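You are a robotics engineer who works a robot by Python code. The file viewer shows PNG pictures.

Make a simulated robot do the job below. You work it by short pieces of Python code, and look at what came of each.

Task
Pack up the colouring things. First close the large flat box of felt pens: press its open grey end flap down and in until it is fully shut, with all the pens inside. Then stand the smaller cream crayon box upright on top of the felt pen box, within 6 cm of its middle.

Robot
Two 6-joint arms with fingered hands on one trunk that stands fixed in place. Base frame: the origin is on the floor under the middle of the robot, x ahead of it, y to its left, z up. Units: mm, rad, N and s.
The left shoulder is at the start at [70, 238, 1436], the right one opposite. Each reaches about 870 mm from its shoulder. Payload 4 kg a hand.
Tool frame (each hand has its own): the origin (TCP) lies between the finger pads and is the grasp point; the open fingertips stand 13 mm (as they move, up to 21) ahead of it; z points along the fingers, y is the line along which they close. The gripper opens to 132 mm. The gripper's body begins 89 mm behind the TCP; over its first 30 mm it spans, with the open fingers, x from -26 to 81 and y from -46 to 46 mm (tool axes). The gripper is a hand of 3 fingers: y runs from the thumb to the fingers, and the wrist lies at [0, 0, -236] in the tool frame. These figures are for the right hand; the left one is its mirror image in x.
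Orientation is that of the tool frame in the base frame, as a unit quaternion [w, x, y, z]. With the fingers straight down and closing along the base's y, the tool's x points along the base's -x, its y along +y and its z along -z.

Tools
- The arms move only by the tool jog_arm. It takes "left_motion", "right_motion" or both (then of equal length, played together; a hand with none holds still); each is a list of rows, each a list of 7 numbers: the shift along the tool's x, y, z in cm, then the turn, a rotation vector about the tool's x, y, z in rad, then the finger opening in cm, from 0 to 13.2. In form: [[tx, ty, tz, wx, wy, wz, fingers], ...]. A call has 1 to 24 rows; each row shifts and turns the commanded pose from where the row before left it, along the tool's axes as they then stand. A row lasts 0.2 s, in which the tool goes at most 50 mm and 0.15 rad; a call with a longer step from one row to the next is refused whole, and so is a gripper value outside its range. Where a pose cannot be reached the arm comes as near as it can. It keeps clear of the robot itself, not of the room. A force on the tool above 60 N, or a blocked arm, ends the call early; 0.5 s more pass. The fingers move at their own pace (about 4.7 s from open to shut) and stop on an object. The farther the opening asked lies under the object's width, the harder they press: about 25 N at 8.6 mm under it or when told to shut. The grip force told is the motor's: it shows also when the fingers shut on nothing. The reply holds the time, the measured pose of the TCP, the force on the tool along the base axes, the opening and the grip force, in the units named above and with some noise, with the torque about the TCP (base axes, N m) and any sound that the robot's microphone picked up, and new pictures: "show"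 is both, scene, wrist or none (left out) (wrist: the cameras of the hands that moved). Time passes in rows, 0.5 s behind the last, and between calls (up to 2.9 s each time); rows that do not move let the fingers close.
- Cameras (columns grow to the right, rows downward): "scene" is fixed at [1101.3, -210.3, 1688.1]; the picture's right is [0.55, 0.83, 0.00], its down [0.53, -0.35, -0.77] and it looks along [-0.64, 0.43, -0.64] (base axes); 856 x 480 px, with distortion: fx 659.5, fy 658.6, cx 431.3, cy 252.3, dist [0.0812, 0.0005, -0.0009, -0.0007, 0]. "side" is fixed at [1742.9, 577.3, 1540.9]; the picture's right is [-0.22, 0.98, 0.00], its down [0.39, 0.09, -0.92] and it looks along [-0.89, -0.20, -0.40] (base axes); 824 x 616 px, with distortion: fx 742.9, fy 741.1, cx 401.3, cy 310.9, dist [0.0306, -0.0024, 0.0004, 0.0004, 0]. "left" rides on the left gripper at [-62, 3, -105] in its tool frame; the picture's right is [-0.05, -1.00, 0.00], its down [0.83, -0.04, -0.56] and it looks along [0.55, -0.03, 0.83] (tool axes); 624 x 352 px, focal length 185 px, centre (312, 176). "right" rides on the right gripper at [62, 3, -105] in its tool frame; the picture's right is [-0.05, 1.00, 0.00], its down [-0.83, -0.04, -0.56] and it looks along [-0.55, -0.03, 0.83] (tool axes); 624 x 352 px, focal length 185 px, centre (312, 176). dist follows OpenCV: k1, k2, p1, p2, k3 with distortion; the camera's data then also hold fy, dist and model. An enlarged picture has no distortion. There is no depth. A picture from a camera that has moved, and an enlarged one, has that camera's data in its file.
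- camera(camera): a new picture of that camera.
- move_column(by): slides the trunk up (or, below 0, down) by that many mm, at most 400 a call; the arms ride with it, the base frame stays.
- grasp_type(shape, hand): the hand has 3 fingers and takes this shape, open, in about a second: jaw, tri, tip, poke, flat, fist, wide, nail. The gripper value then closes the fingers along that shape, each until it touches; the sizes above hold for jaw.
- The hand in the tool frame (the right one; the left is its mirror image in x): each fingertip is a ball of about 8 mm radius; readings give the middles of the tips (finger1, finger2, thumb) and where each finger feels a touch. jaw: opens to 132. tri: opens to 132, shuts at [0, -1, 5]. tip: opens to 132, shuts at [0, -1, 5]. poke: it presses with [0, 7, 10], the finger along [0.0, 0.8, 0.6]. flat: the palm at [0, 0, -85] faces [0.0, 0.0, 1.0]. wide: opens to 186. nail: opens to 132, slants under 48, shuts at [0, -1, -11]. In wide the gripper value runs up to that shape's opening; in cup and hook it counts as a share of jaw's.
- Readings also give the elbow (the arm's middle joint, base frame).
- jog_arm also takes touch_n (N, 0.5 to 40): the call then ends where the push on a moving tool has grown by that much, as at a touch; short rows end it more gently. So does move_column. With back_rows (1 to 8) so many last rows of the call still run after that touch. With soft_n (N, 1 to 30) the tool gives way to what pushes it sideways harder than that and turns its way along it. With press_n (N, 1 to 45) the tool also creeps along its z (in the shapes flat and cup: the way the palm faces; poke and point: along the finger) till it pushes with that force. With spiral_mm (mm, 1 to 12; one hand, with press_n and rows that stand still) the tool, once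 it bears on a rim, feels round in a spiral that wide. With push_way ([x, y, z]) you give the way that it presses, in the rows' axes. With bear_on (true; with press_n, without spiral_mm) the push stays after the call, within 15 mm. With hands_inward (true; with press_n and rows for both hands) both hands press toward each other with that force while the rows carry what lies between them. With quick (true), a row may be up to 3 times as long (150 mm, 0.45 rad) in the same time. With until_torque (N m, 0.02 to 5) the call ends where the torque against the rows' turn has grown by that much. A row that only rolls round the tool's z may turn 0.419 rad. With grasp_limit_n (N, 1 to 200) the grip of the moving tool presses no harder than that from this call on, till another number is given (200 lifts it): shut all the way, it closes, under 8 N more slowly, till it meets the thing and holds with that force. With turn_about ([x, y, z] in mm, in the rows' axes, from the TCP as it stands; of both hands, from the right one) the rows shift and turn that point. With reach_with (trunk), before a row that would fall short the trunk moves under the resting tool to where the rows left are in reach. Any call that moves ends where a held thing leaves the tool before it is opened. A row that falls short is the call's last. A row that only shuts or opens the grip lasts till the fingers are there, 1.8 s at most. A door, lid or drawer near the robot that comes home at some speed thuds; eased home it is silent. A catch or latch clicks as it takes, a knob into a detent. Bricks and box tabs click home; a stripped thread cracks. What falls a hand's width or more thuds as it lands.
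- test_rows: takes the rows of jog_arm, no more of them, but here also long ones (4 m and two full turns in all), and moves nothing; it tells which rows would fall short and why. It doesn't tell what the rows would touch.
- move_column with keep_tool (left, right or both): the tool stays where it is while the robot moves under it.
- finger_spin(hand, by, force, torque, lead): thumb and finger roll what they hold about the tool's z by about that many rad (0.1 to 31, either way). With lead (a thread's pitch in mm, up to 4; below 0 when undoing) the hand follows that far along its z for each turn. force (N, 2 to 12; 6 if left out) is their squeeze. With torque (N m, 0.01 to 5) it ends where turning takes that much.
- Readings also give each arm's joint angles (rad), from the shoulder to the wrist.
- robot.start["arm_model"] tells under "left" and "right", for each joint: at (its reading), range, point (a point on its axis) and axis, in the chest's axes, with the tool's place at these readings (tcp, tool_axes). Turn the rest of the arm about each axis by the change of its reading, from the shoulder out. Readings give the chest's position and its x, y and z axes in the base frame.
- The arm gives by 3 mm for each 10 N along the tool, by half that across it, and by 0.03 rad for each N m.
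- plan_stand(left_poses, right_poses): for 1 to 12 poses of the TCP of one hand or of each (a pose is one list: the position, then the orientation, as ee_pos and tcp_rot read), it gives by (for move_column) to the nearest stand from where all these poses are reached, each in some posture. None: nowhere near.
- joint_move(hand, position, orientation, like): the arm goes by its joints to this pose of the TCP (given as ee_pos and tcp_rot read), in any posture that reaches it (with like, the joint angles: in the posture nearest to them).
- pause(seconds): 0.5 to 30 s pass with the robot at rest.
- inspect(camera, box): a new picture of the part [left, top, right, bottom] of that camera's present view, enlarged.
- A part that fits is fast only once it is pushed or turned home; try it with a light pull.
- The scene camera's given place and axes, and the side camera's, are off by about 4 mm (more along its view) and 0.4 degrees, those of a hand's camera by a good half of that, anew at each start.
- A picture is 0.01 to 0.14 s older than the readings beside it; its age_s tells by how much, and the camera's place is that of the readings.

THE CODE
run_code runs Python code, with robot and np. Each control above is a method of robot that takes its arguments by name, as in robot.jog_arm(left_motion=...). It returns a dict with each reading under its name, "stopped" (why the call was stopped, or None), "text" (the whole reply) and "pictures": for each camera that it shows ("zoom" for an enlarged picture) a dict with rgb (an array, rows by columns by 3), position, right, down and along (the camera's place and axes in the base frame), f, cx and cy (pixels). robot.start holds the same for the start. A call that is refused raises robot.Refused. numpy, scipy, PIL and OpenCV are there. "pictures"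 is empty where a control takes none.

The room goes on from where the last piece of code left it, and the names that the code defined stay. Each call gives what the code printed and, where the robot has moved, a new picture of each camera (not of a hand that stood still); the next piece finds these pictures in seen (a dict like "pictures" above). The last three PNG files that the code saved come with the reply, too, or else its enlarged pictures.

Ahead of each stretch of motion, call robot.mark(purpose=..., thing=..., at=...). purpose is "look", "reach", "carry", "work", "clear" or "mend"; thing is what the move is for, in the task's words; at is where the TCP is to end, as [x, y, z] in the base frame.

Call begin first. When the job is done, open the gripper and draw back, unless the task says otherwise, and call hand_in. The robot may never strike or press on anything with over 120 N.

Request:
begin()

```text
The code runs in /workdir/runs/start0.
time: 0.0
left_ee_pos: [386.4, 500.8, 1062.5]
left_tcp_rot: [-0.001, 0.001, 1.0, -0.001]
left_contact_force: [-0.2, -0.4, -0.1]
left_torque: [0.0, 0.02, 0.02]
left_opening: 131.8
left_finger_force: 0.1
left_shape: jaw
left_fingertips: [[-12.3, 74.8, 4.7], [12.3, 73.7, 4.7], [0.0, -75.8, 3.9]]
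left_joint angles: [-0.382, 1.536, 0.0, 1.852, 1.426, -1.215, 1.871]
left_elbow: [94.7, 559.0, 1412.3]
right_ee_pos: [657.4, -236.5, 1159.6]
right_tcp_rot: [-0.001, 0.0, 1.0, 0.0]
right_contact_force: [0.7, 0.7, -0.8]
right_torque: [-0.01, -0.01, -0.02]
right_opening: 132.0
right_finger_force: 0.0
right_shape: jaw
right_fingertips: [[12.5, 73.1, 5.9], [-11.6, 74.2, 4.8], [0.1, -75.0, 4.0]]
right_joint angles: [1.0, 0.0, 0.0, 1.019, 0.0, -2.018, -1.571]
right_elbow: [357.5, -238.1, 1289.5]
trunk travel left (down, up): [-882.0, 58.0]
chest position: [2.9, 0.3, 1433.9]
chest axes: [[1.0, 0.0, -0.0027], [0.0, 1.0, -0.0012], [0.0027, 0.0012, 1.0]]
at 0 s; pictures: scene, right, left, side
```

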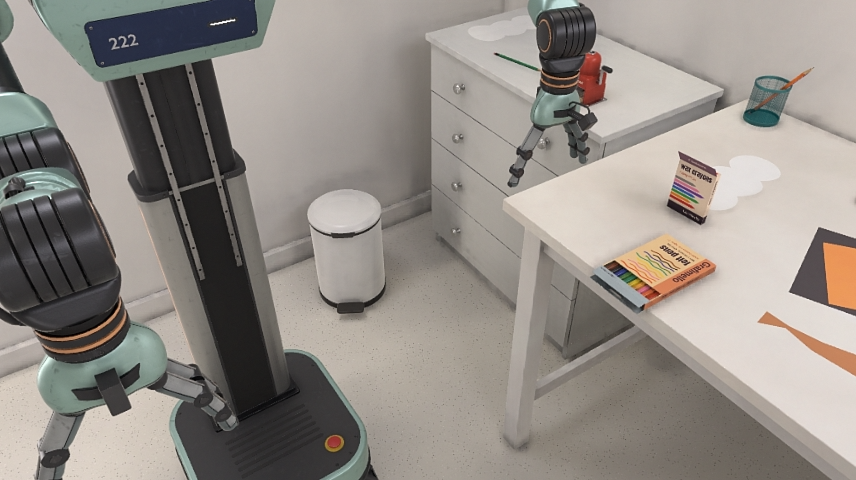

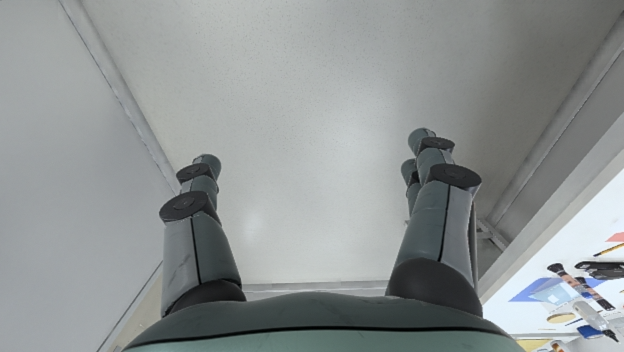

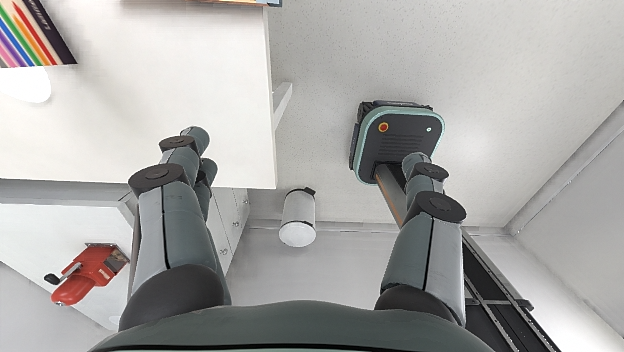

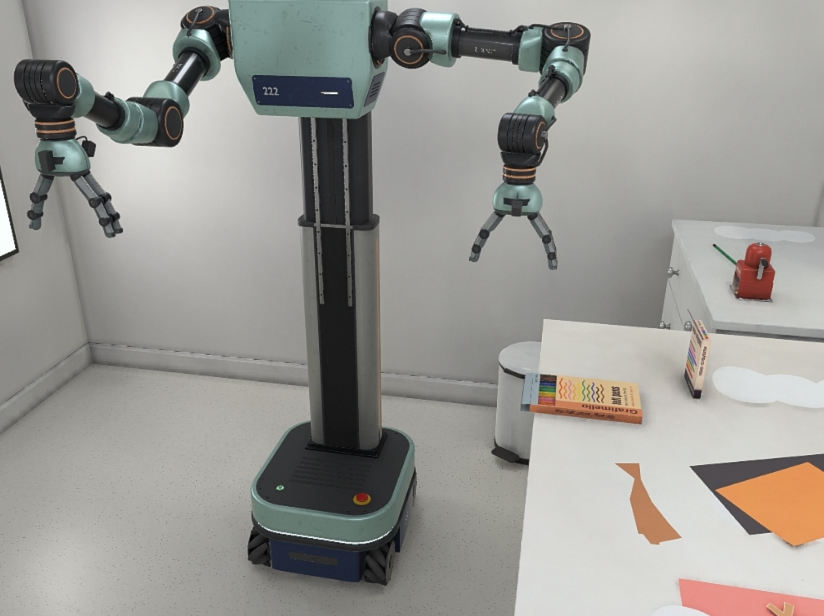

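```python
from PIL import Image
def save(p,name):
    Image.fromarray(p['rgb']).save(name)
r1=robot.inspect(camera='scene',box=[570,215,730,325]); z1=r1['pictures']['zoom']; save(z1,'z1.png')
r2=robot.inspect(camera='side',box=[505,345,665,455]); z2=r2['pictures']['zoom']; save(z2,'z2.png')
print(r1['text']); print({k:(v if k!='rgb' else v.shape) for k,v in z1.items()})
print(robot.start.keys())
print(robot.start['arm_model'])
for k,p in robot.start['pictures'].items(): print(k,{a:(v if a!='rgb' else v.shape) for a,v in p.items()})
```

```text
4.37 times; it has an f, cx and cy of its own
{'position': array([1101.3, -210.3, 1688.1]), 'right': array([0.5514, 0.8343, 0.    ]), 'down': array([ 0.5305, -0.3506, -0.7718]), 'along': array([-0.6439,  0.4255, -0.6358]), 'f': 2878.8, 'cx': -515.6, 'cy': 162.2, 'age_s': 0.094, 'rgb': (479, 856, 3)}
dict_keys(['stopped', 'text', 'time', 'left_ee_pos', 'left_tcp_rot', 'left_contact_force', 'left_torque', 'left_opening', 'left_finger_force', 'left_shape', 'left_fingertips', 'left_joint angles', 'left_elbow', 'right_ee_pos', 'right_tcp_rot', 'right_contact_force', 'right_torque', 'right_opening', 'right_finger_force', 'right_shape', 'right_fingertips', 'right_joint angles', 'right_elbow', 'trunk travel left (down, up)', 'chest position', 'chest axes', 'pictures', 'arm_model'])
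{'left': {'at': [-0.38135, 1.53519, 0.0, 1.85162, 1.42628, -1.21388, 1.87012], 'range': [[-1.15192, 2.96706], [-0.40143, 2.56563], [0.0, 0.0], [0.03491, 2.51327], [-2.86234, 2.86234], [-2.00713, 2.00713], [-3.00197, 3.00197]], 'point': [[66.1, 166.2, 0.8], [66.1, 236.0, 0.9], [64.8, 332.1, -2.2], [89.7, 556.3, -20.4], [187.5, 557.2, -59.3], [379.8, 497.8, -133.6], [380.0, 497.9, -188.6]], 'axis': [[0.0, -1.0, -0.0012], [0.9291, 0.0004, -0.3697], [0.0, 0.0, 0.0], [-0.3695, -0.0345, -0.9286], [-0.8964, 0.2765, 0.3464], [-0.2955, -0.9553, -0.002], [-0.0036, -0.0009, 1.0]], 'slides': [False, False, False, False, False, False, False], 'tcp': [380.6, 498.1, -370.0], 'tool_axes': [[-1.0, 0.0006, -0.0036], [0.0006, 1.0, 0.001], [0.0036, 0.0009, -1.0]]}, 'right': {'at': [1.00077, 0.00017, 0.0, 1.0191, -0.00017, -2.01847, -1.57149], 'range': [[-1.15192, 2.96706], [-0.40143, 2.56563], [0.0, 0.0], [0.03491, 2.51327], [-2.86234, 2.86234], [-2.00713, 2.00713], [-3.00197, 3.00197]], 'point': [[66.1, -169.6, 0.4], [66.1, -239.4, 0.3], [147.2, -239.3, -51.3], [352.5, -239.3, -146.7], [456.4, -239.3, -129.5], [649.4, -239.4, -35.8], [649.6, -239.4, -90.8]], 'axis': [[0.0, -1.0, -0.0012], [-0.5373, 0.001, -0.8434], [0.0, 0.0, 0.0], [-0.0002, -1.0, -0.0011], [0.8996, -0.0006, 0.4367], [-0.0003, -1.0, -0.0008], [0.0043, 0.0008, -1.0]], 'slides': [False, False, False, False, False, False, False], 'tcp': [650.4, -239.2, -272.2], 'tool_axes': [[-1.0, -0.0004, -0.0043], [-0.0004, 1.0, 0.0008], [0.0043, 0.0008, -1.0]]}}
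scene {'position': array([1101.3, -210.3, 1688.1]), 'right': array([0.5514, 0.8343, 0.    ]), 'down': array([ 0.5305, -0.3506, -0.7718]), 'along': array([-0.6439,  0.4255, -0.6358]), 'f': 659.5, 'cx': 431.3, 'cy': 252.3, 'fy': 658.6, 'dist': array([ 0.0812,  0.0005, -0.0009, -0.0007,  0.    ]), 'model': 'radial', 'age_s': 0.094, 'rgb': (480, 856, 3)}
right {'position': array([ 594.8, -233.1, 1264.1]), 'right': array([ 5.250e-02,  9.986e-01, -5.000e-04]), 'down': array([ 0.8314, -0.0435,  0.5538]), 'along': array([ 0.553 , -0.0295, -0.8326]), 'f': 185.0, 'cx': 312.0, 'cy': 176.0, 'age_s': 0.039, 'rgb': (352, 624, 3)}
left {'position': array([ 448.4,  503.5, 1165.4]), 'right': array([ 0.0523, -0.9986,  0.0011]), 'down': array([-0.8296, -0.0429,  0.5567]), 'along': array([-0.5559, -0.0301, -0.8308]), 'f': 185.0, 'cx': 312.0, 'cy': 176.0, 'age_s': 0.046, 'rgb': (352, 624, 3)}
side {'position': array([1742.9,  577.3, 1540.9]), 'right': array([-0.2173,  0.9761,  0.    ]), 'down': array([ 0.3919,  0.0873, -0.9159]), 'along': array([-0.894 , -0.199 , -0.4015]), 'f': 742.9, 'cx': 401.3, 'cy': 310.9, 'fy': 741.1, 'dist': array([ 0.0306, -0.0024,  0.0004,  0.0004,  0.    ]), 'model': 'radial', 'age_s': 0.081, 'rgb': (616, 824, 3)}
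at 0 s; pictures: z1.png, z2.png
```

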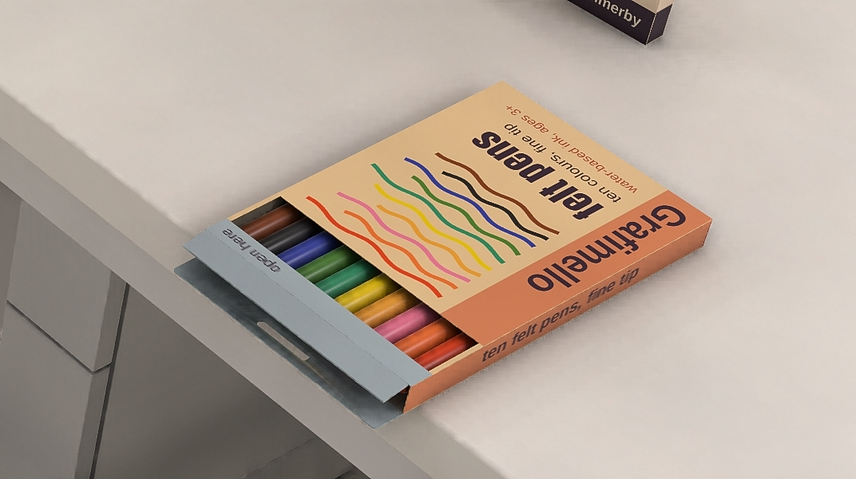

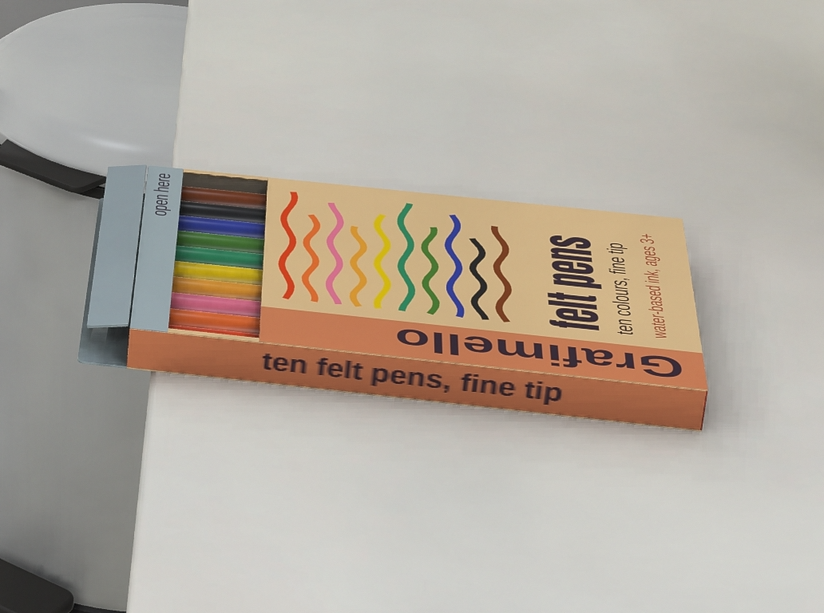

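```python
r1=robot.inspect(camera='scene',box=[580,255,680,321]); z3=r1['pictures']['zoom']; save(z3,'z3.png')
r2=robot.inspect(camera='side',box=[505,362,585,422]); z4=r2['pictures']['zoom']; save(z4,'z4.png')
r3=robot.inspect(camera='left',box=[170,0,310,50]); z5=r3['pictures']['zoom']; save(z5,'z5.png')
for z in (z3,z4,z5): print({k:(v if k!='rgb' else v.shape) for k,v in z.items()})
```

```text
{'position': array([1101.3, -210.3, 1688.1]), 'right': array([0.5514, 0.8343, 0.    ]), 'down': array([ 0.5305, -0.3506, -0.7718]), 'along': array([-0.6439,  0.4255, -0.6358]), 'f': 4806.5, 'cx': -1008.2, 'cy': -20.1, 'age_s': 0.094, 'rgb': (479, 856, 3)}
{'position': array([1742.9,  577.3, 1540.9]), 'right': array([-0.2173,  0.9761,  0.    ]), 'down': array([ 0.3919,  0.0873, -0.9159]), 'along': array([-0.894 , -0.199 , -0.4015]), 'f': 7577.4, 'cx': -1050.8, 'cy': -520.9, 'age_s': 0.081, 'rgb': (613, 824, 3)}
{'position': array([ 448.4,  503.5, 1165.4]), 'right': array([ 0.0523, -0.9986,  0.0011]), 'down': array([-0.8296, -0.0429,  0.5567]), 'along': array([-0.5559, -0.0301, -0.8308]), 'f': 824.6, 'cx': 632.9, 'cy': 784.5, 'age_s': 0.046, 'rgb': (352, 624, 3)}
at 0 s; pictures: z3.png, z4.png, z5.png
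```

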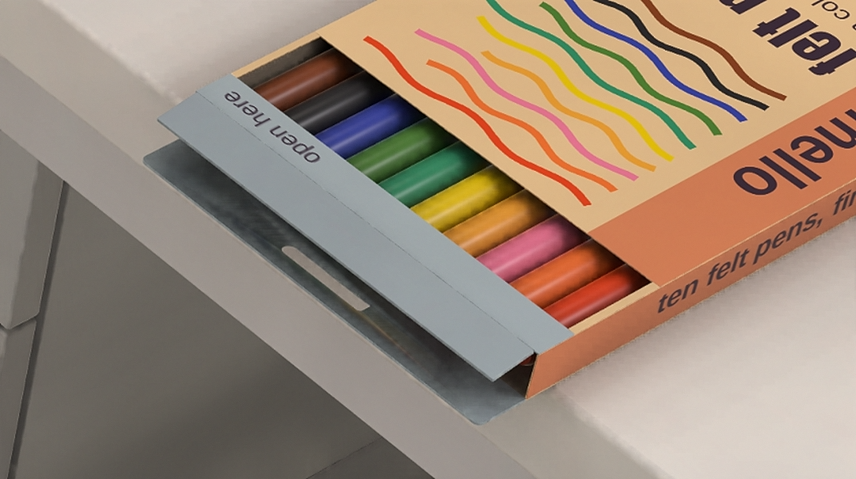

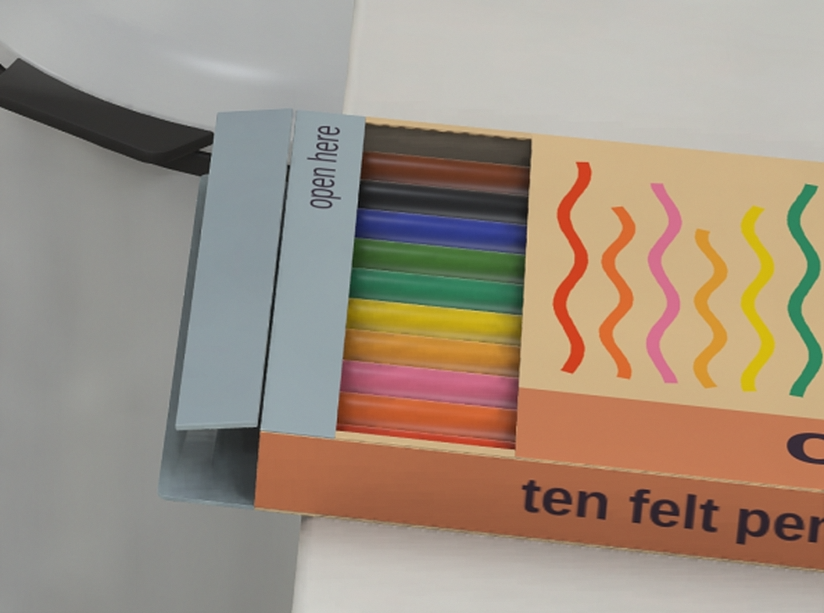

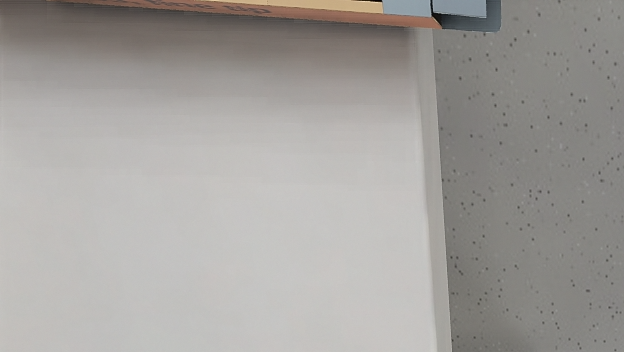

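```python
r1=robot.inspect(camera='scene',box=[630,140,770,235]); z6=r1['pictures']['zoom']; save(z6,'z6.png')
r2=robot.inspect(camera='side',box=[630,300,770,410]); z7=r2['pictures']['zoom']; save(z7,'z7.png')
r3=robot.inspect(camera='left',box=[0,0,140,90]); z8=r3['pictures']['zoom']; save(z8,'z8.png')
for z in (z6,z7,z8): print({k:(v if k!='rgb' else v.shape) for k,v in z.items()})
```

```text
{'position': array([1101.3, -210.3, 1688.1]), 'right': array([0.5514, 0.8343, 0.    ]), 'down': array([ 0.5305, -0.3506, -0.7718]), 'along': array([-0.6439,  0.4255, -0.6358]), 'f': 3342.6, 'cx': -912.8, 'cy': 564.2, 'age_s': 0.094, 'rgb': (479, 856, 3)}
{'position': array([1742.9,  577.3, 1540.9]), 'right': array([-0.2173,  0.9761,  0.    ]), 'down': array([ 0.3919,  0.0873, -0.9159]), 'along': array([-0.894 , -0.199 , -0.4015]), 'f': 4145.9, 'cx': -1244.7, 'cy': 60.9, 'age_s': 0.081, 'rgb': (613, 824, 3)}
{'position': array([ 448.4,  503.5, 1165.4]), 'right': array([ 0.0523, -0.9986,  0.0011]), 'down': array([-0.8296, -0.0429,  0.5567]), 'along': array([-0.5559, -0.0301, -0.8308]), 'f': 723.5, 'cx': 1220.3, 'cy': 688.4, 'age_s': 0.046, 'rgb': (352, 624, 3)}
at 0 s; pictures: z6.png, z7.png, z8.png
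```

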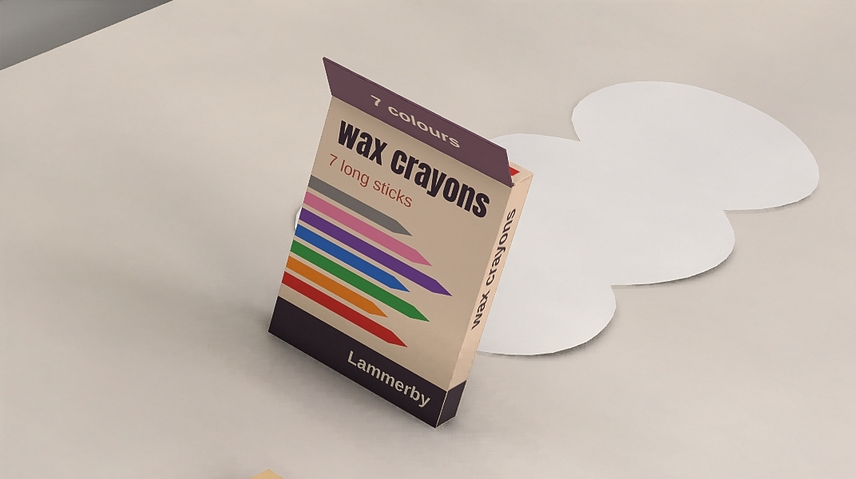

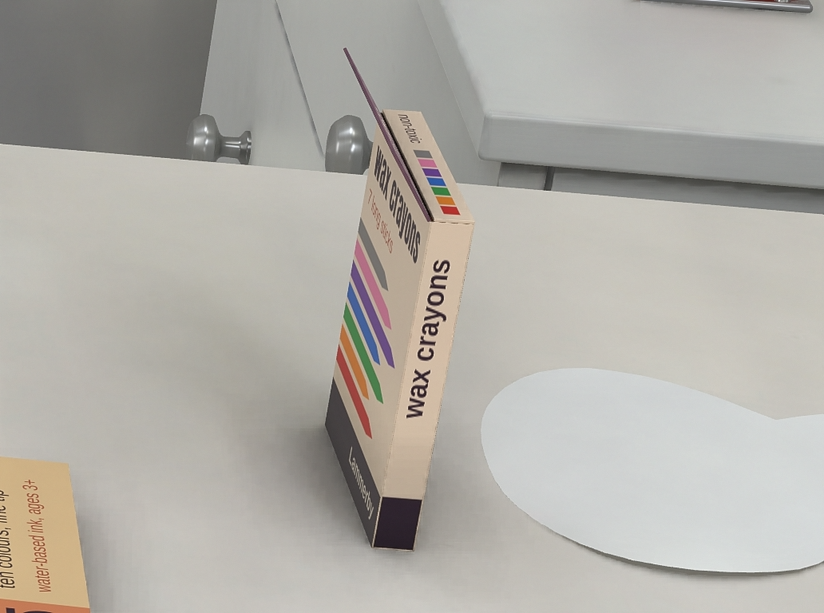

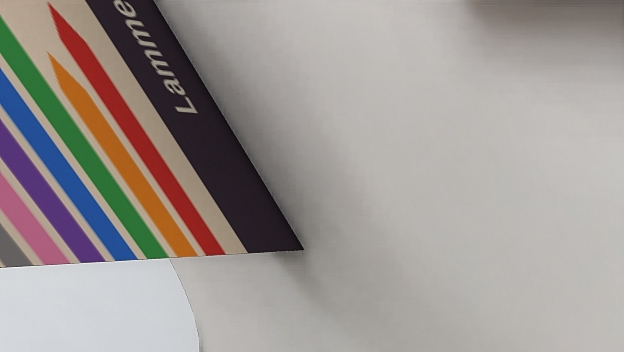

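```python
np.set_printoptions(precision=1,suppress=True)
def ray(p,u,v):
    d=np.array(p['along'])+np.array(p['right'])*(u-p['cx'])/p['f']+np.array(p['down'])*(v-p['cy'])/p.get('fy',p['f'])
    return np.array(p['position'],float),d/np.linalg.norm(d)
def tri(*obs):
    A=np.zeros((3,3));b=np.zeros(3);rs=[]
    for p,u,v in obs:
        o,d=ray(p,u,v);M=np.eye(3)-np.outer(d,d);A+=M;b+=M@o;rs.append((o,M))
    X=np.linalg.solve(A,b)
    return X,[round(float(np.linalg.norm(M@(X-o))),1) for o,M in rs]
def onz(p,u,v,z):
    o,d=ray(p,u,v);return o+d*(z-o[2])/d[2]
def proj(p,X):
    d=np.array(X)-p['position'];z=d@p['along']
    return np.array([p['cx']+p['f']*(d@p['right'])/z,p['cy']+p.get('fy',p['f'])*(d@p['down'])/z])
P={}
P['top far(-x) closed end']=tri((z1,502,81),(z2,683,219))
P['top near(+x) closed end']=tri((z1,713,218),(z2,707,390))
P['bot near closed']=tri((z1,702,246),(z2,702,430))
P['top near hinge']=tri((z3,537,352),(z4,260,431))
P['bot near hinge']=tri((z3,526,397),(z4,254,509))
P['top far hinge']=tri((z3,198,90),(z4,295,110))
P['flap near tip']=tri((z3,492,379),(z4,176,428))
P['flap far tip']=tri((z3,158,119),(z4,217,113))
P['tab near']=tri((z3,480,428),(z4,158,499))
P['tab far']=tri((z3,141,160),(z4,201,176))
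P['window far']=tri((z3,320,35),(z4,532,140))
P['window near']=tri((z3,652,284),(z4,515,450))
P['grey near']=tri((z3,574,333),(z4,334,437))
P['grey far']=tri((z3,230,74),(z4,366,117))
P['cr bot front near']=tri((z6,436,428),(z7,373,547))
P['cr bot back near']=tri((z6,456,416),(z7,414,550))
P['cr bot front far']=tri((z6,268,331),(z7,325,425))
P['cr bot front far 3']=tri((z6,268,331),(z7,325,425),(z8,304,250))
P['cr top front near']=tri((z6,513,186),(z7,431,222))
P['cr top back near']=tri((z6,534,173),(z7,474,223))
P['cr top front far']=tri((z6,332,95),(z7,381,113))
P['cr tab far']=tri((z6,323,57),(z7,345,48))
for k,v in P.items(): print(k,v)
```

```text
top far(-x) closed end (array([498.8, 738.7, 885.3]), [4.2, 4.2])
top near(+x) closed end (array([614. , 739. , 885.5]), [4.4, 4.4])
bot near closed (array([613.4, 739.2, 869.7]), [4.0, 4.0])
top near hinge (array([613.3, 555. , 884. ]), [4.4, 4.4])
bot near hinge (array([613.7, 555.1, 869.1]), [4.5, 4.5])
top far hinge (array([499.9, 554.1, 885.5]), [4.5, 4.5])
flap near tip (array([612.6, 540.9, 882.2]), [4.2, 4.2])
flap far tip (array([500.5, 540.1, 883.3]), [4.2, 4.2])
tab near (array([614.4, 538.7, 868.8]), [4.0, 4.0])
tab far (array([499.4, 538.1, 869.5]), [4.3, 4.3])
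window far (array([500.9, 596.5, 884.9]), [4.5, 4.5])
window near (array([611.8, 596.8, 884.3]), [3.8, 3.8])
grey near (array([613.7, 567.1, 884.5]), [4.2, 4.2])
grey far (array([498.8, 566.7, 884.6]), [4.1, 4.1])
cr bot front near (array([506.2, 833.5, 870.6]), [4.3, 4.3])
cr bot back near (array([505.8, 846. , 871. ]), [4.5, 4.5])
cr bot front far (array([423.4, 828.7, 870.5]), [4.8, 4.8])
cr bot front far 3 (array([419.2, 829.7, 867. ]), [6.6, 3.7, 3.4])
cr top front near (array([505.8, 833.4, 985.9]), [4.4, 4.4])
cr top back near (array([505.3, 845.9, 986.8]), [4.6, 4.6])
cr top front far (array([422.5, 829.2, 985.3]), [4.1, 4.1])
cr tab far (array([ 423.6,  814.7, 1007.8]), [4.4, 4.4])
at 0 s; pictures: none, as the robot has not moved
```

```python
h1=robot.inspect(camera='side',box=[450,180,580,280])['pictures']['zoom']; save(h1,'h1.png')
h2=robot.inspect(camera='scene',box=[480,100,630,195])['pictures']['zoom']; save(h2,'h2.png')
h3=robot.inspect(camera='side',box=[10,150,140,250])['pictures']['zoom']; save(h3,'h3.png')
from scipy.spatial.transform import Rotation as Rot
def q2R(q): return Rot.from_quat([q[1],q[2],q[3],q[0]]).as_matrix()
def R2q(R):
    q=Rot.from_matrix(R).as_quat(); return [q[3],q[0],q[1],q[2]]
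def tips(s,h='left'):
    return np.array(s[h+'_ee_pos'])+np.array(s[h+'_fingertips'])@q2R(s[h+'_tcp_rot']).T
S=robot.start
for t in tips(S): print(t,proj(h1,t),proj(h2,t))
for t in tips(S,'right'): print(t,proj(h3,t))
print(h1['f'],h2['f'],h3['f'])
```

```text
[ 398.8  575.6 1057.6] [663.2 527.8] [560.  313.1]
[ 374.2  574.5 1057.7] [662.3 500.7] [510.4 283.6]
[ 386.2  425.  1058.8] [179.8 475.1] [206.9 423.7]
[ 644.9 -163.4 1153.7] [682.3 487.3]
[ 669.  -162.3 1154.8] [637.  509.6]
[ 657.3 -311.5 1155.6] [190.  459.8]
4547.6 3333.7 4558.8
at 0 s; pictures: h1.png, h2.png, h3.png
```

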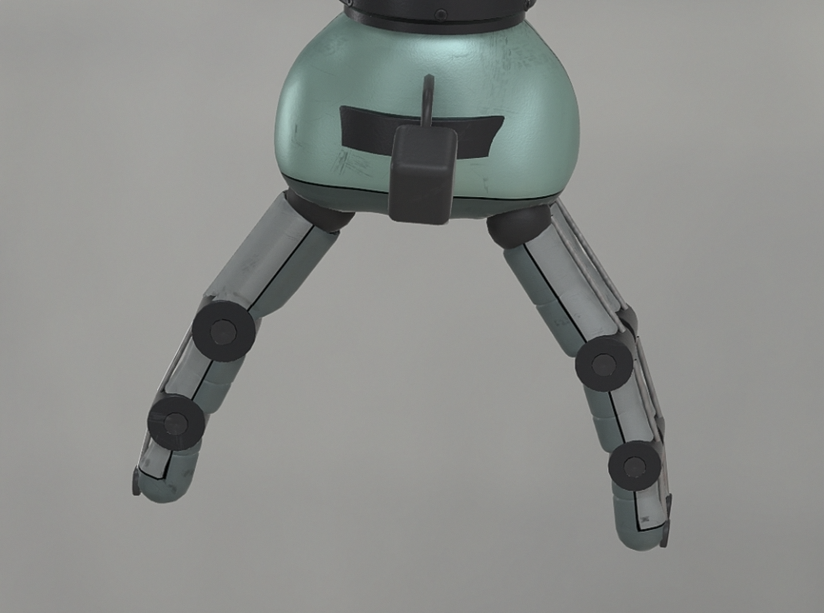

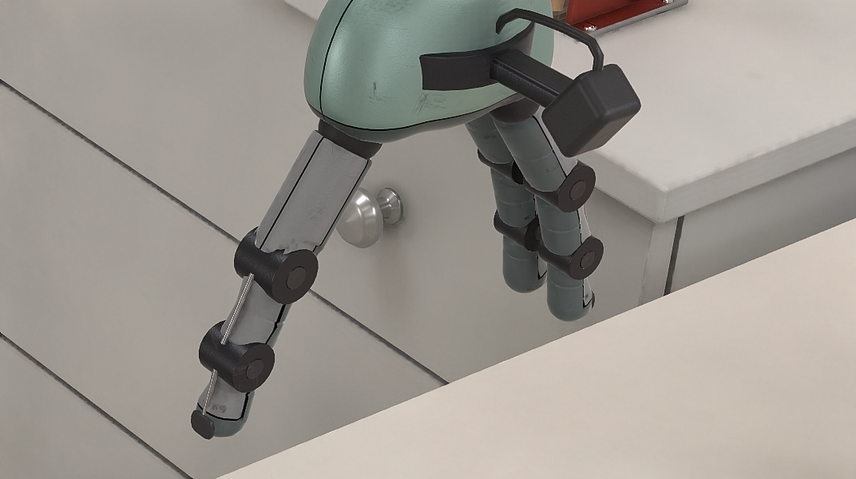

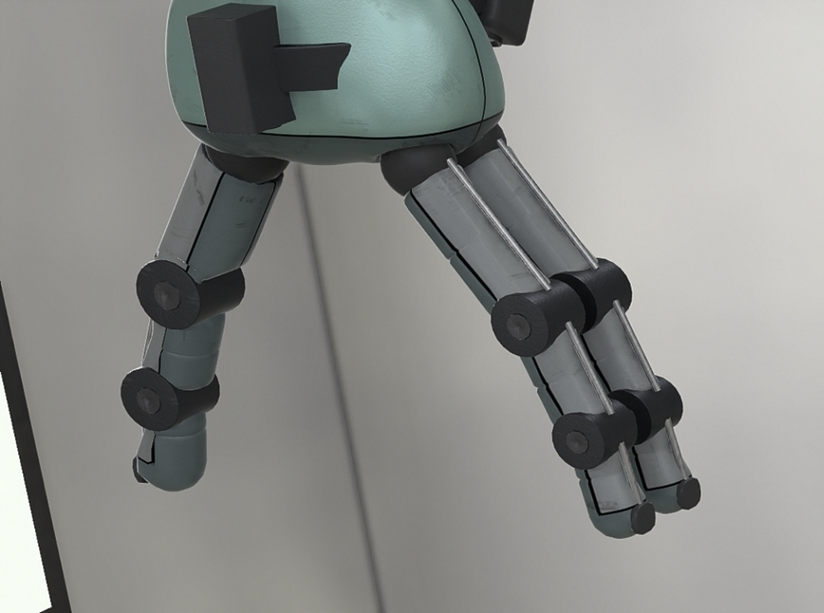

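```python
from scipy.optimize import least_squares
for z in (z1,z3,z6,h2): z['cam']='scene'
for z in (z2,z4,z7,h1,h3): z['cam']='side'
for z in (z5,z8): z['cam']='left'
def corr(p,c):
    B=np.array([p['right'],p['down'],p['along']]).T
    B2=B@Rot.from_rotvec(c[3:]).as_matrix()
    q=dict(p);q['position']=np.array(p['position'])+B@c[:3];q['right'],q['down'],q['along']=B2.T
    return q
TL=tips(S);TR=tips(S,'right')
known=[(h1,641,525,TL[0]),(h1,165,476,TL[2]),(h2,569,299,TL[0]),(h2,523,272,TL[1]),(h2,223,412,TL[2]),(h3,173,458,TR[2]),(h3,620,507,TR[1]),(h3,665,483,TR[0])]
ties={
'tfc':[(z1,502,81),(z2,683,219)],'tnc':[(z1,713,218),(z2,707,390)],'bnc':[(z1,702,246),(z2,702,430)],
'tnh':[(z3,537,352),(z4,260,431)],'bnh':[(z3,526,397),(z4,254,509)],'tfh':[(z3,198,90),(z4,295,110),(z5,431,16)],
'fn':[(z3,492,379),(z4,176,428)],'ff':[(z3,158,119),(z4,217,113),(z5,486,17)],
'tabn':[(z3,480,428),(z4,158,499)],'tabf':[(z3,141,160),(z4,201,176),(z5,501,32)],
'wf':[(z3,320,35),(z4,532,140)],'wn':[(z3,652,284),(z4,515,450)],'gn':[(z3,574,333),(z4,334,437)],'gf':[(z3,230,74),(z4,366,117),(z5,383,14)],
'cbfn':[(z6,436,428),(z7,373,547)],'cbbn':[(z6,456,416),(z7,414,550)],'cbff':[(z6,268,331),(z7,325,425),(z8,304,250)],
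'ctfn':[(z6,513,186),(z7,431,222)],'ctbn':[(z6,534,173),(z7,474,223)],'ctff':[(z6,332,95),(z7,381,113)],'ctab':[(z6,323,57),(z7,345,48)]}
cams=['scene','side','left']
def unpack(x): return {c:x[6*i:6*i+6]*np.array([1,1,1,1e-3,1e-3,1e-3]) for i,c in enumerate(cams)}
def res(x):
    C=unpack(x);r=[]
    for c in cams:
        k=0.6 if c=='left' else 1
        r+=list(C[c]/(k*np.array([2.5,2.5,4,.004,.004,.004])))
    for p,u,v,X in known:
        o,d=ray(corr(p,C[p['cam']]),u,v);r+=list(np.cross(d,X-o)/1.0)
    for k,obs in ties.items():
        ob=[(corr(p,C[p['cam']]),u,v) for p,u,v in obs];X,_=tri(*ob)
        for p,u,v in ob:
            o,d=ray(p,u,v);r+=list(np.cross(d,X-o)/0.4)
    return np.array(r)
sol=least_squares(res,np.zeros(18));CAL=unpack(sol.x);print(sol.x.reshape(3,6),sol.cost)
def cc(p): return corr(p,CAL[p['cam']])
W={}
for k,obs in ties.items():
    W[k],e=tri(*[(cc(p),u,v) for p,u,v in obs]);print(k,W[k],e)
```

```text
[[-2.3  0.9 -2.3 -3.1 -2.   1.6]
 [ 1.4  0.8 -2.   0.   2.9  0. ]
 [ 1.1  2.1 -2.9 -1.  -0.2 -1.9]] 13.919885979394397
tfc [491.9 743.9 876.7] [0.2, 0.2]
tnc [608.5 743.9 877.3] [0.1, 0.1]
bnc [607.9 744.1 861.3] [0.3, 0.3]
tnh [607.6 558.3 876. ] [0.2, 0.2]
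bnh [608.  558.4 860.9] [0.3, 0.3]
tfh [492.4 557.9 876.9] [0.3, 0.3, 0.2]
fn [606.9 544.1 874.2] [0.1, 0.1]
ff [493.2 543.7 874.8] [0.1, 0.1, 0.1]
tabn [608.7 541.9 860.7] [0.2, 0.2]
tabf [492.3 541.6 860.9] [0.0, 0.1, 0.1]
wf [493.8 600.5 876.4] [0.2, 0.2]
wn [606.1 600.5 876.3] [0.4, 0.4]
gn [608.1 570.6 876.5] [0.0, 0.0]
gf [491.9 570.4 876.4] [0.2, 0.1, 0.1]
cbfn [499.5 839.6 861.8] [0.2, 0.2]
cbbn [499.1 852.2 862.2] [0.1, 0.1]
cbff [415.9 834.8 861.6] [0.3, 0.1, 0.3]
ctfn [499.4 839.5 978.4] [0.1, 0.1]
ctbn [498.8 852.1 979.3] [0.3, 0.3]
ctff [415.  835.6 977.5] [0.2, 0.2]
ctab [ 416.2  820.9 1000.3] [0.1, 0.1]
at 0 s; pictures: none, as the robot has not moved
```

```python
M=S['arm_model']['left']
AT=np.array(M['at']);PT=np.array(M['point']);AX=np.array(M['axis']);RG=np.array(M['range'])
CH=np.array(S['chest position']);CA=np.array(S['chest axes']).T
def fk(q,dz=0):
    R=np.eye(3);t=np.zeros(3);pts=[]
    for i in range(7):
        pts.append(R@PT[i]+t)
        if np.linalg.norm(AX[i])<.5: continue
        Ri=Rot.from_rotvec(AX[i]/np.linalg.norm(AX[i])*(q[i]-AT[i])).as_matrix()
        t=t+R@(PT[i]-Ri@PT[i]);R=R@Ri
    p=R@np.array(M['tcp'])+t;Rt=R@np.array(M['tool_axes']).T
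    o=CH+np.array([0,0,dz])
    return o+CA@p,CA@Rt,o+np.array(pts)@CA.T
IDX=[0,1,3,4,5,6]
def ik(p,R,q0,dz=0):
    def f(x):
        q=np.zeros(7);q[IDX]=x;pp,RR,_=fk(q,dz)
        return np.r_[pp-p,200*Rot.from_matrix(R.T@RR).as_rotvec()]
    s=least_squares(f,np.clip(np.array(q0)[IDX],RG[IDX,0]+1e-4,RG[IDX,1]-1e-4),bounds=(RG[IDX,0],RG[IDX,1]))
    q=np.zeros(7);q[IDX]=s.x;return q,np.linalg.norm(s.fun)
print(fk(S['left_joint angles'])[0],S['left_ee_pos'])
RD=np.diag([-1.,1,-1])
def Rx(a): return Rot.from_rotvec([np.radians(a),0,0]).as_matrix()
def Rz(a): return Rot.from_rotvec([0,0,np.radians(a)]).as_matrix()
def Rside(th,yaw):
    c,s=np.cos(np.radians(th)),np.sin(np.radians(th))
    return Rz(yaw)@np.array([[0,-s,-c],[-1,0,0],[0,c,-s]]).T
def interp(p0,R0,p1,R1,s):
    return p0+(p1-p0)*s,R0@Rot.from_rotvec(Rot.from_matrix(R0.T@R1).as_rotvec()*s).as_matrix()
def chk(way,dz,n=6,q=None):
    q=np.array(S['left_joint angles']) if q is None else np.array(q)
    p0,R0,_=fk(q,dz)
    for name,p1,R1 in way:
        p1=np.array(p1,float)
        for k in range(1,n+1):
            p,R=interp(p0,R0,p1,R1,k/n);q,e=ik(p,R,q,dz)
            if k in(n//2,n) or e>1: print(name,k,' '.join('%.2f'%a for a in q),'err %.1f'%e,'elbow',fk(q,dz)[2][3],'wrist',fk(q,dz)[2][5])
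        p0,R0=p1,R1
for dz in (-130,):
  for th in (20,35):
    print('dz',dz,th)
    Rg=Rside(th,3)
    chk([('above',[550,581,915],RD),('press',[550,578,890],Rx(12)@RD),('up',[550,570,940],Rx(12)@RD),('pre',[461,775,970],Rg),('grasp',[457,843,945],Rg),('lift',[457,843,985],Rg),('place',[550,655,961],Rg),('back',[554,570,1010],Rg)],dz)
```

```text
[ 382.1  498.1 1062.3] [386.4, 500.8, 1062.5]
dz -130 20
above 3 0.30 0.87 0.00 1.43 0.85 -1.77 1.46 err 0.0 elbow [ 157.7  482.  1116.2] wrist [ 466.2  539.4 1160. ]
above 6 0.79 0.65 0.00 0.78 0.44 -1.67 1.12 err 0.0 elbow [ 270.8  431.3 1146.7] wrist [ 550.1  580.9 1151.4]
press 3 0.71 0.63 0.00 0.88 0.36 -1.65 1.18 err 0.0 elbow [ 261.7  423.9 1127.5] wrist [ 550.1  554.7 1137.6]
press 6 0.65 0.59 0.00 0.96 0.26 -1.62 1.23 err 0.0 elbow [ 254.8  414.3 1111. ] wrist [ 550.1  528.8 1121.2]
up 3 0.66 0.60 0.00 1.03 0.27 -1.69 1.24 err 0.0 elbow [ 253.5  418.2 1113.4] wrist [ 550.1  524.8 1146.2]
up 6 0.67 0.62 0.00 1.09 0.28 -1.76 1.25 err 0.0 elbow [ 254.1  421.5 1117.1] wrist [ 550.1  520.8 1171.2]
pre 3 0.23 0.82 0.00 1.46 0.11 -1.45 2.21 err 0.0 elbow [ 148.5  471.3 1099.3] wrist [ 460.5  518.4 1128.5]
pre 6 0.35 0.72 0.00 1.11 -0.52 -1.35 3.00 err 13.4 elbow [ 180.4  446.4 1087.4] wrist [ 476.6  555.9 1061.6]
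grasp 1 0.37 0.72 0.00 1.06 -0.51 -1.31 3.00 err 14.7 elbow [ 184.   448.3 1091.1] wrist [ 475.7  567.8 1059.1]
grasp 2 0.39 0.73 0.00 1.00 -0.51 -1.27 3.00 err 15.9 elbow [ 188.   450.  1095.1] wrist [ 474.5  579.7 1056.5]
grasp 3 0.42 0.74 0.00 0.95 -0.51 -1.23 3.00 err 17.1 elbow [ 192.4  451.5 1099.2] wrist [ 473.   591.6 1054.1]
grasp 4 0.44 0.74 0.00 0.89 -0.51 -1.18 3.00 err 18.2 elbow [ 197.3  452.8 1103.7] wrist [ 471.2  603.4 1051.8]
grasp 5 0.47 0.75 0.00 0.82 -0.51 -1.13 3.00 err 19.5 elbow [ 202.6  454.1 1108.7] wrist [ 469.   615.2 1049.6]
grasp 6 0.50 0.75 0.00 0.75 -0.52 -1.08 3.00 err 20.9 elbow [ 208.3  455.4 1114.1] wrist [ 466.4  626.8 1047.7]
lift 1 0.50 0.76 0.00 0.77 -0.52 -1.09 3.00 err 18.9 elbow [ 207.   456.5 1114.4] wrist [ 467.2  626.3 1052.1]
lift 2 0.50 0.76 0.00 0.79 -0.51 -1.10 3.00 err 16.9 elbow [ 205.7  457.6 1114.8] wrist [ 467.8  625.8 1056.5]
lift 3 0.49 0.77 0.00 0.81 -0.51 -1.12 3.00 err 14.9 elbow [ 204.2  458.8 1115.2] wrist [ 468.4  625.2 1061. ]
lift 4 0.49 0.77 0.00 0.83 -0.51 -1.13 3.00 err 13.0 elbow [ 202.8  460.1 1115.6] wrist [ 468.9  624.7 1065.6]
lift 5 0.48 0.78 0.00 0.85 -0.51 -1.14 3.00 err 11.1 elbow [ 201.2  461.4 1116.1] wrist [ 469.2  624.2 1070.2]
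lift 6 0.48 0.79 0.00 0.86 -0.50 -1.16 3.00 err 9.2 elbow [ 199.7  462.8 1116.7] wrist [ 469.4  623.7 1074.8]
place 1 0.47 0.73 0.00 0.93 -0.54 -1.23 3.00 err 9.4 elbow [ 203.3  450.5 1105.1] wrist [ 484.7  592.  1070.7]
place 2 0.47 0.67 0.00 0.98 -0.59 -1.29 3.00 err 9.3 elbow [ 209.4  435.8 1094.4] wrist [ 499.5  560.3 1066.5]
place 3 0.48 0.61 0.00 1.02 -0.65 -1.34 3.00 err 9.2 elbow [ 217.5  419.2 1085. ] wrist [ 514.   528.6 1062.3]
place 4 0.50 0.54 0.00 1.03 -0.72 -1.38 3.00 err 9.5 elbow [ 227.1  400.9 1077.3] wrist [ 528.4  497.1 1058.5]
place 5 0.52 0.47 0.00 1.04 -0.78 -1.41 3.00 err 10.4 elbow [ 237.4  381.4 1071.6] wrist [ 542.4  465.8 1055.3]
place 6 0.55 0.40 0.00 1.03 -0.84 -1.43 3.00 err 12.1 elbow [ 248.   361.3 1067.9] wrist [ 555.9  434.6 1052.8]
back 1 0.54 0.38 0.00 1.07 -0.87 -1.47 3.00 err 8.3 elbow [ 248.5  354.2 1064.6] wrist [ 558.3  419.9 1057.3]
back 2 0.54 0.35 0.00 1.10 -0.90 -1.50 3.00 err 4.4 elbow [ 249.4  346.7 1061.7] wrist [ 560.8  405.3 1062. ]
back 3 0.54 0.33 0.00 1.13 -0.93 -1.53 3.00 err 0.5 elbow [ 250.9  338.7 1059.3] wrist [ 563.4  390.7 1066.8]
back 6 0.53 0.25 0.00 1.24 -1.00 -1.62 2.93 err 0.0 elbow [ 252.8  315.9 1052.4] wrist [ 565.7  348.2 1090.9]
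dz -130 35
above 3 0.30 0.87 0.00 1.43 0.85 -1.77 1.46 err 0.0 elbow [ 157.7  482.  1116.2] wrist [ 466.2  539.4 1160. ]
above 6 0.79 0.65 0.00 0.78 0.44 -1.67 1.12 err 0.0 elbow [ 270.8  431.3 1146.7] wrist [ 550.1  580.9 1151.4]
press 3 0.71 0.63 0.00 0.88 0.36 -1.65 1.18 err 0.0 elbow [ 261.7  423.9 1127.5] wrist [ 550.1  554.7 1137.6]
press 6 0.65 0.59 0.00 0.96 0.26 -1.62 1.23 err 0.0 elbow [ 254.8  414.3 1111. ] wrist [ 550.1  528.8 1121.2]
up 3 0.66 0.60 0.00 1.03 0.27 -1.69 1.24 err 0.0 elbow [ 253.5  418.2 1113.4] wrist [ 550.1  524.8 1146.2]
up 6 0.67 0.62 0.00 1.09 0.28 -1.76 1.25 err 0.0 elbow [ 254.1  421.5 1117.1] wrist [ 550.1  520.8 1171.2]
pre 3 0.32 0.84 0.00 1.38 0.24 -1.51 2.15 err 0.0 elbow [ 165.7  474.2 1110.2] wrist [ 472.8  541.5 1149.1]
pre 6 0.36 0.81 0.00 1.15 -0.19 -1.40 2.95 err 0.0 elbow [ 175.2  468.6 1108.5] wrist [ 471.2  581.6 1105.6]
grasp 3 0.44 0.81 0.00 0.97 -0.21 -1.27 2.93 err 0.0 elbow [ 189.5  468.6 1116.9] wrist [ 469.2  615.6 1093.1]
grasp 6 0.57 0.80 0.00 0.72 -0.27 -1.10 2.90 err 0.0 elbow [ 214.1  466.  1131.7] wrist [ 467.2  649.6 1080.6]
lift 3 0.54 0.83 0.00 0.80 -0.23 -1.16 2.88 err 0.0 elbow [ 206.8  472.2 1134.1] wrist [ 467.2  649.6 1100.6]
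lift 6 0.53 0.85 0.00 0.86 -0.19 -1.21 2.85 err 0.0 elbow [ 201.4  477.9 1138. ] wrist [ 467.2  649.6 1120.6]
place 3 0.52 0.68 0.00 1.04 -0.35 -1.40 2.91 err 0.0 elbow [ 219.2  438.7 1104.2] wrist [ 513.7  555.6 1108.6]
place 6 0.59 0.47 0.00 1.06 -0.56 -1.51 2.94 err 0.0 elbow [ 254.1  380.5 1084. ] wrist [ 560.2  461.6 1096.6]
back 3 0.57 0.41 0.00 1.21 -0.61 -1.63 2.89 err 0.0 elbow [ 253.8  363.8 1073.7] wrist [ 562.2  419.1 1121.1]
back 6 0.58 0.34 0.00 1.32 -0.68 -1.74 2.84 err 0.0 elbow [ 259.2  341.7 1067. ] wrist [ 564.2  376.6 1145.6]
at 0 s; pictures: none, as the robot has not moved
```

```python
st=S
def pose(s=None):
    s=s or st
    return np.array(s['left_ee_pos'],float),q2R(s['left_tcp_rot'])
def mkrows(p0,R0,poses):
    rows=[]
    for p,R,g in poses:
        rows.append([float(a) for a in np.r_[R0.T@(p-p0)/10,Rot.from_matrix(R0.T@R).as_rotvec(),g/10]])
        p0,R0=p,R
    return rows
def sm(s): return s*s*(3-2*s)
def line(p1,R1,g,n,start=None):
    p0,R0=start or pose()
    return mkrows(p0,R0,[(*interp(p0,R0,np.array(p1,float),R1,sm(k/n)),g) for k in range(1,n+1)])
def rep(s):
    print('\n'.join(l for l in s['text'].split('\n') if not l.startswith('right_')));print('tips',tips(s).tolist() and np.round(tips(s),1).tolist())
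robot.mark(purpose='reach',thing='grey end flap of the felt pen box',at=[550,583,910])
st=robot.move_column(by=-130);rep(st)
rows=line([550,583,910],RD,58,13)
t=robot.test_rows(left_motion=rows);print(t['text'])
```

```text
time: 2.1
left_ee_pos: [386.5, 500.6, 932.9]
left_tcp_rot: [-0.002, 0.001, 1.0, -0.001]
left_contact_force: [0.6, -0.1, -0.1]
left_torque: [0.01, -0.01, 0.01]
left_opening: 131.8
left_finger_force: 0.0
left_shape: jaw
left_fingertips: [[-12.3, 74.8, 4.7], [12.3, 73.7, 4.7], [0.0, -75.8, 3.9]]
left_joint angles: [-0.379, 1.536, 0.0, 1.852, 1.429, -1.216, 1.869]
left_elbow: [94.0, 557.8, 1285.3]
trunk travel left (down, up): [-752.0, 188.0]
chest position: [3.4, 0.8, 1306.0]
chest axes: [[1.0, 0.0, -0.0026], [0.0, 1.0, -0.0011], [0.0026, 0.0011, 1.0]]
tips [[398.9, 575.4, 928.0], [374.3, 574.3, 928.1], [386.3, 424.8, 929.2]]
every row is in reach
left fingertips at the last pose, as now bent (base frame): [[559.0, 657.0, 907.0], [535.0, 657.0, 907.0], [547.0, 508.0, 908.0]]
at 2 s; pictures: scene, right, left, side
```

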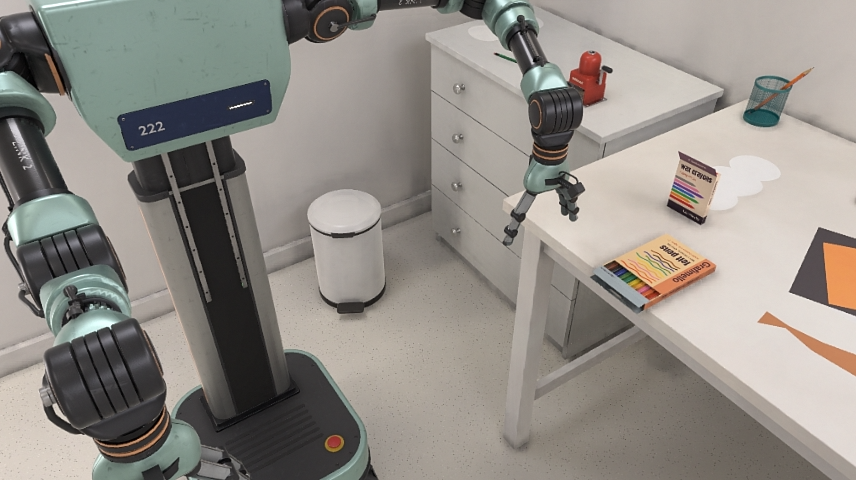

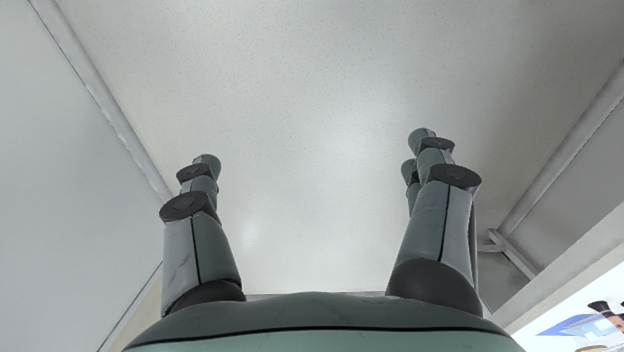

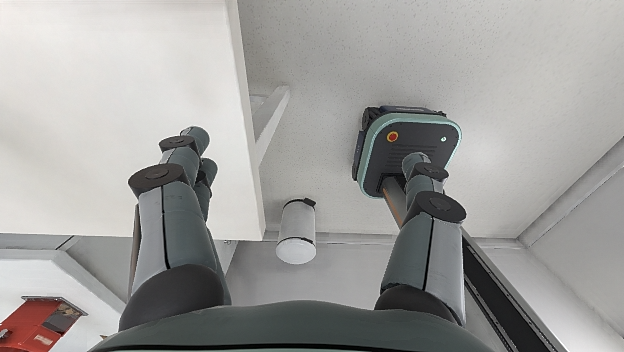

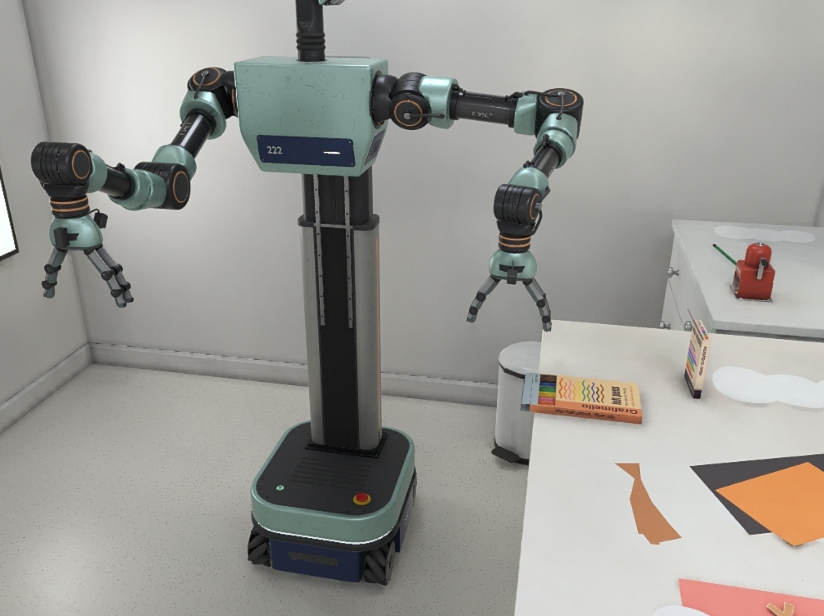

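```python
st=robot.jog_arm(left_motion=rows);rep(st)
def zoom(cam,box,name):
    z=robot.inspect(camera=cam,box=box)['pictures']['zoom'];z['cam']=cam;save(z,name+'.png');return z
a1=zoom('side',[495,340,605,422],'a1');a2=zoom('scene',[570,235,700,321],'a2');a3=zoom('left',[200,80,420,204],'a3')
for t in tips(st): print([proj(cc(a),t) for a in (a1,a2,a3)])
for k in ('tnh','tfh','fn','ff'): print(k,[proj(cc(a),W[k]) for a in (a1,a2,a3)])
```

```text
time: 5.6
left_ee_pos: [547.3, 582.8, 912.5]
left_tcp_rot: [0.0, 0.0, 1.0, 0.0]
left_contact_force: [0.5, 0.2, -0.4]
left_torque: [0.03, 0.01, 0.0]
left_opening: 57.4
left_finger_force: 0.1
left_shape: jaw
left_fingertips: [[-12.0, 37.3, 4.9], [12.6, 36.7, 5.3], [0.2, -37.5, 3.9]]
left_joint angles: [0.738, 0.672, 0.0, 0.843, 0.483, -1.684, 1.14]
left_elbow: [261.3, 437.4, 1139.2]
left joints allow a turn about the tool's z of: [4.014, -1.745]
trunk travel left (down, up): [-752.0, 188.0]
chest position: [4.2, 0.8, 1306.1]
chest axes: [[1.0, 0.0, -0.0034], [0.0, 1.0, -0.001], [0.0034, 0.001, 1.0]]
tips [[559.3, 620.1, 907.6], [534.7, 619.5, 907.2], [547.1, 545.3, 908.6]]
[array([551.5, 288.9]), array([525. , 152.5]), array([153.9, 171. ])]
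[array([550.1, 241.6]), array([466.5, 113.7]), array([168.2, 259.9])]
[array([234.6, 228.5]), array([333.8, 213.7]), array([464.2, 233.8])]
tnh [array([264.6, 479. ]), array([485.2, 381.8]), array([430.4, -63. ])]
tfh [array([290.6, 244.3]), array([224.7, 180.8]), array([376.3, 322.7])]
fn [array([202.7, 477.4]), array([450.8, 402. ]), array([487.6, -55.9])]
ff [array([232.8, 247.3]), array([194.6, 202.3]), array([415.5, 318.9])]
at 6 s; pictures: scene, left, side, a1.png, a2.png, a3.png
```

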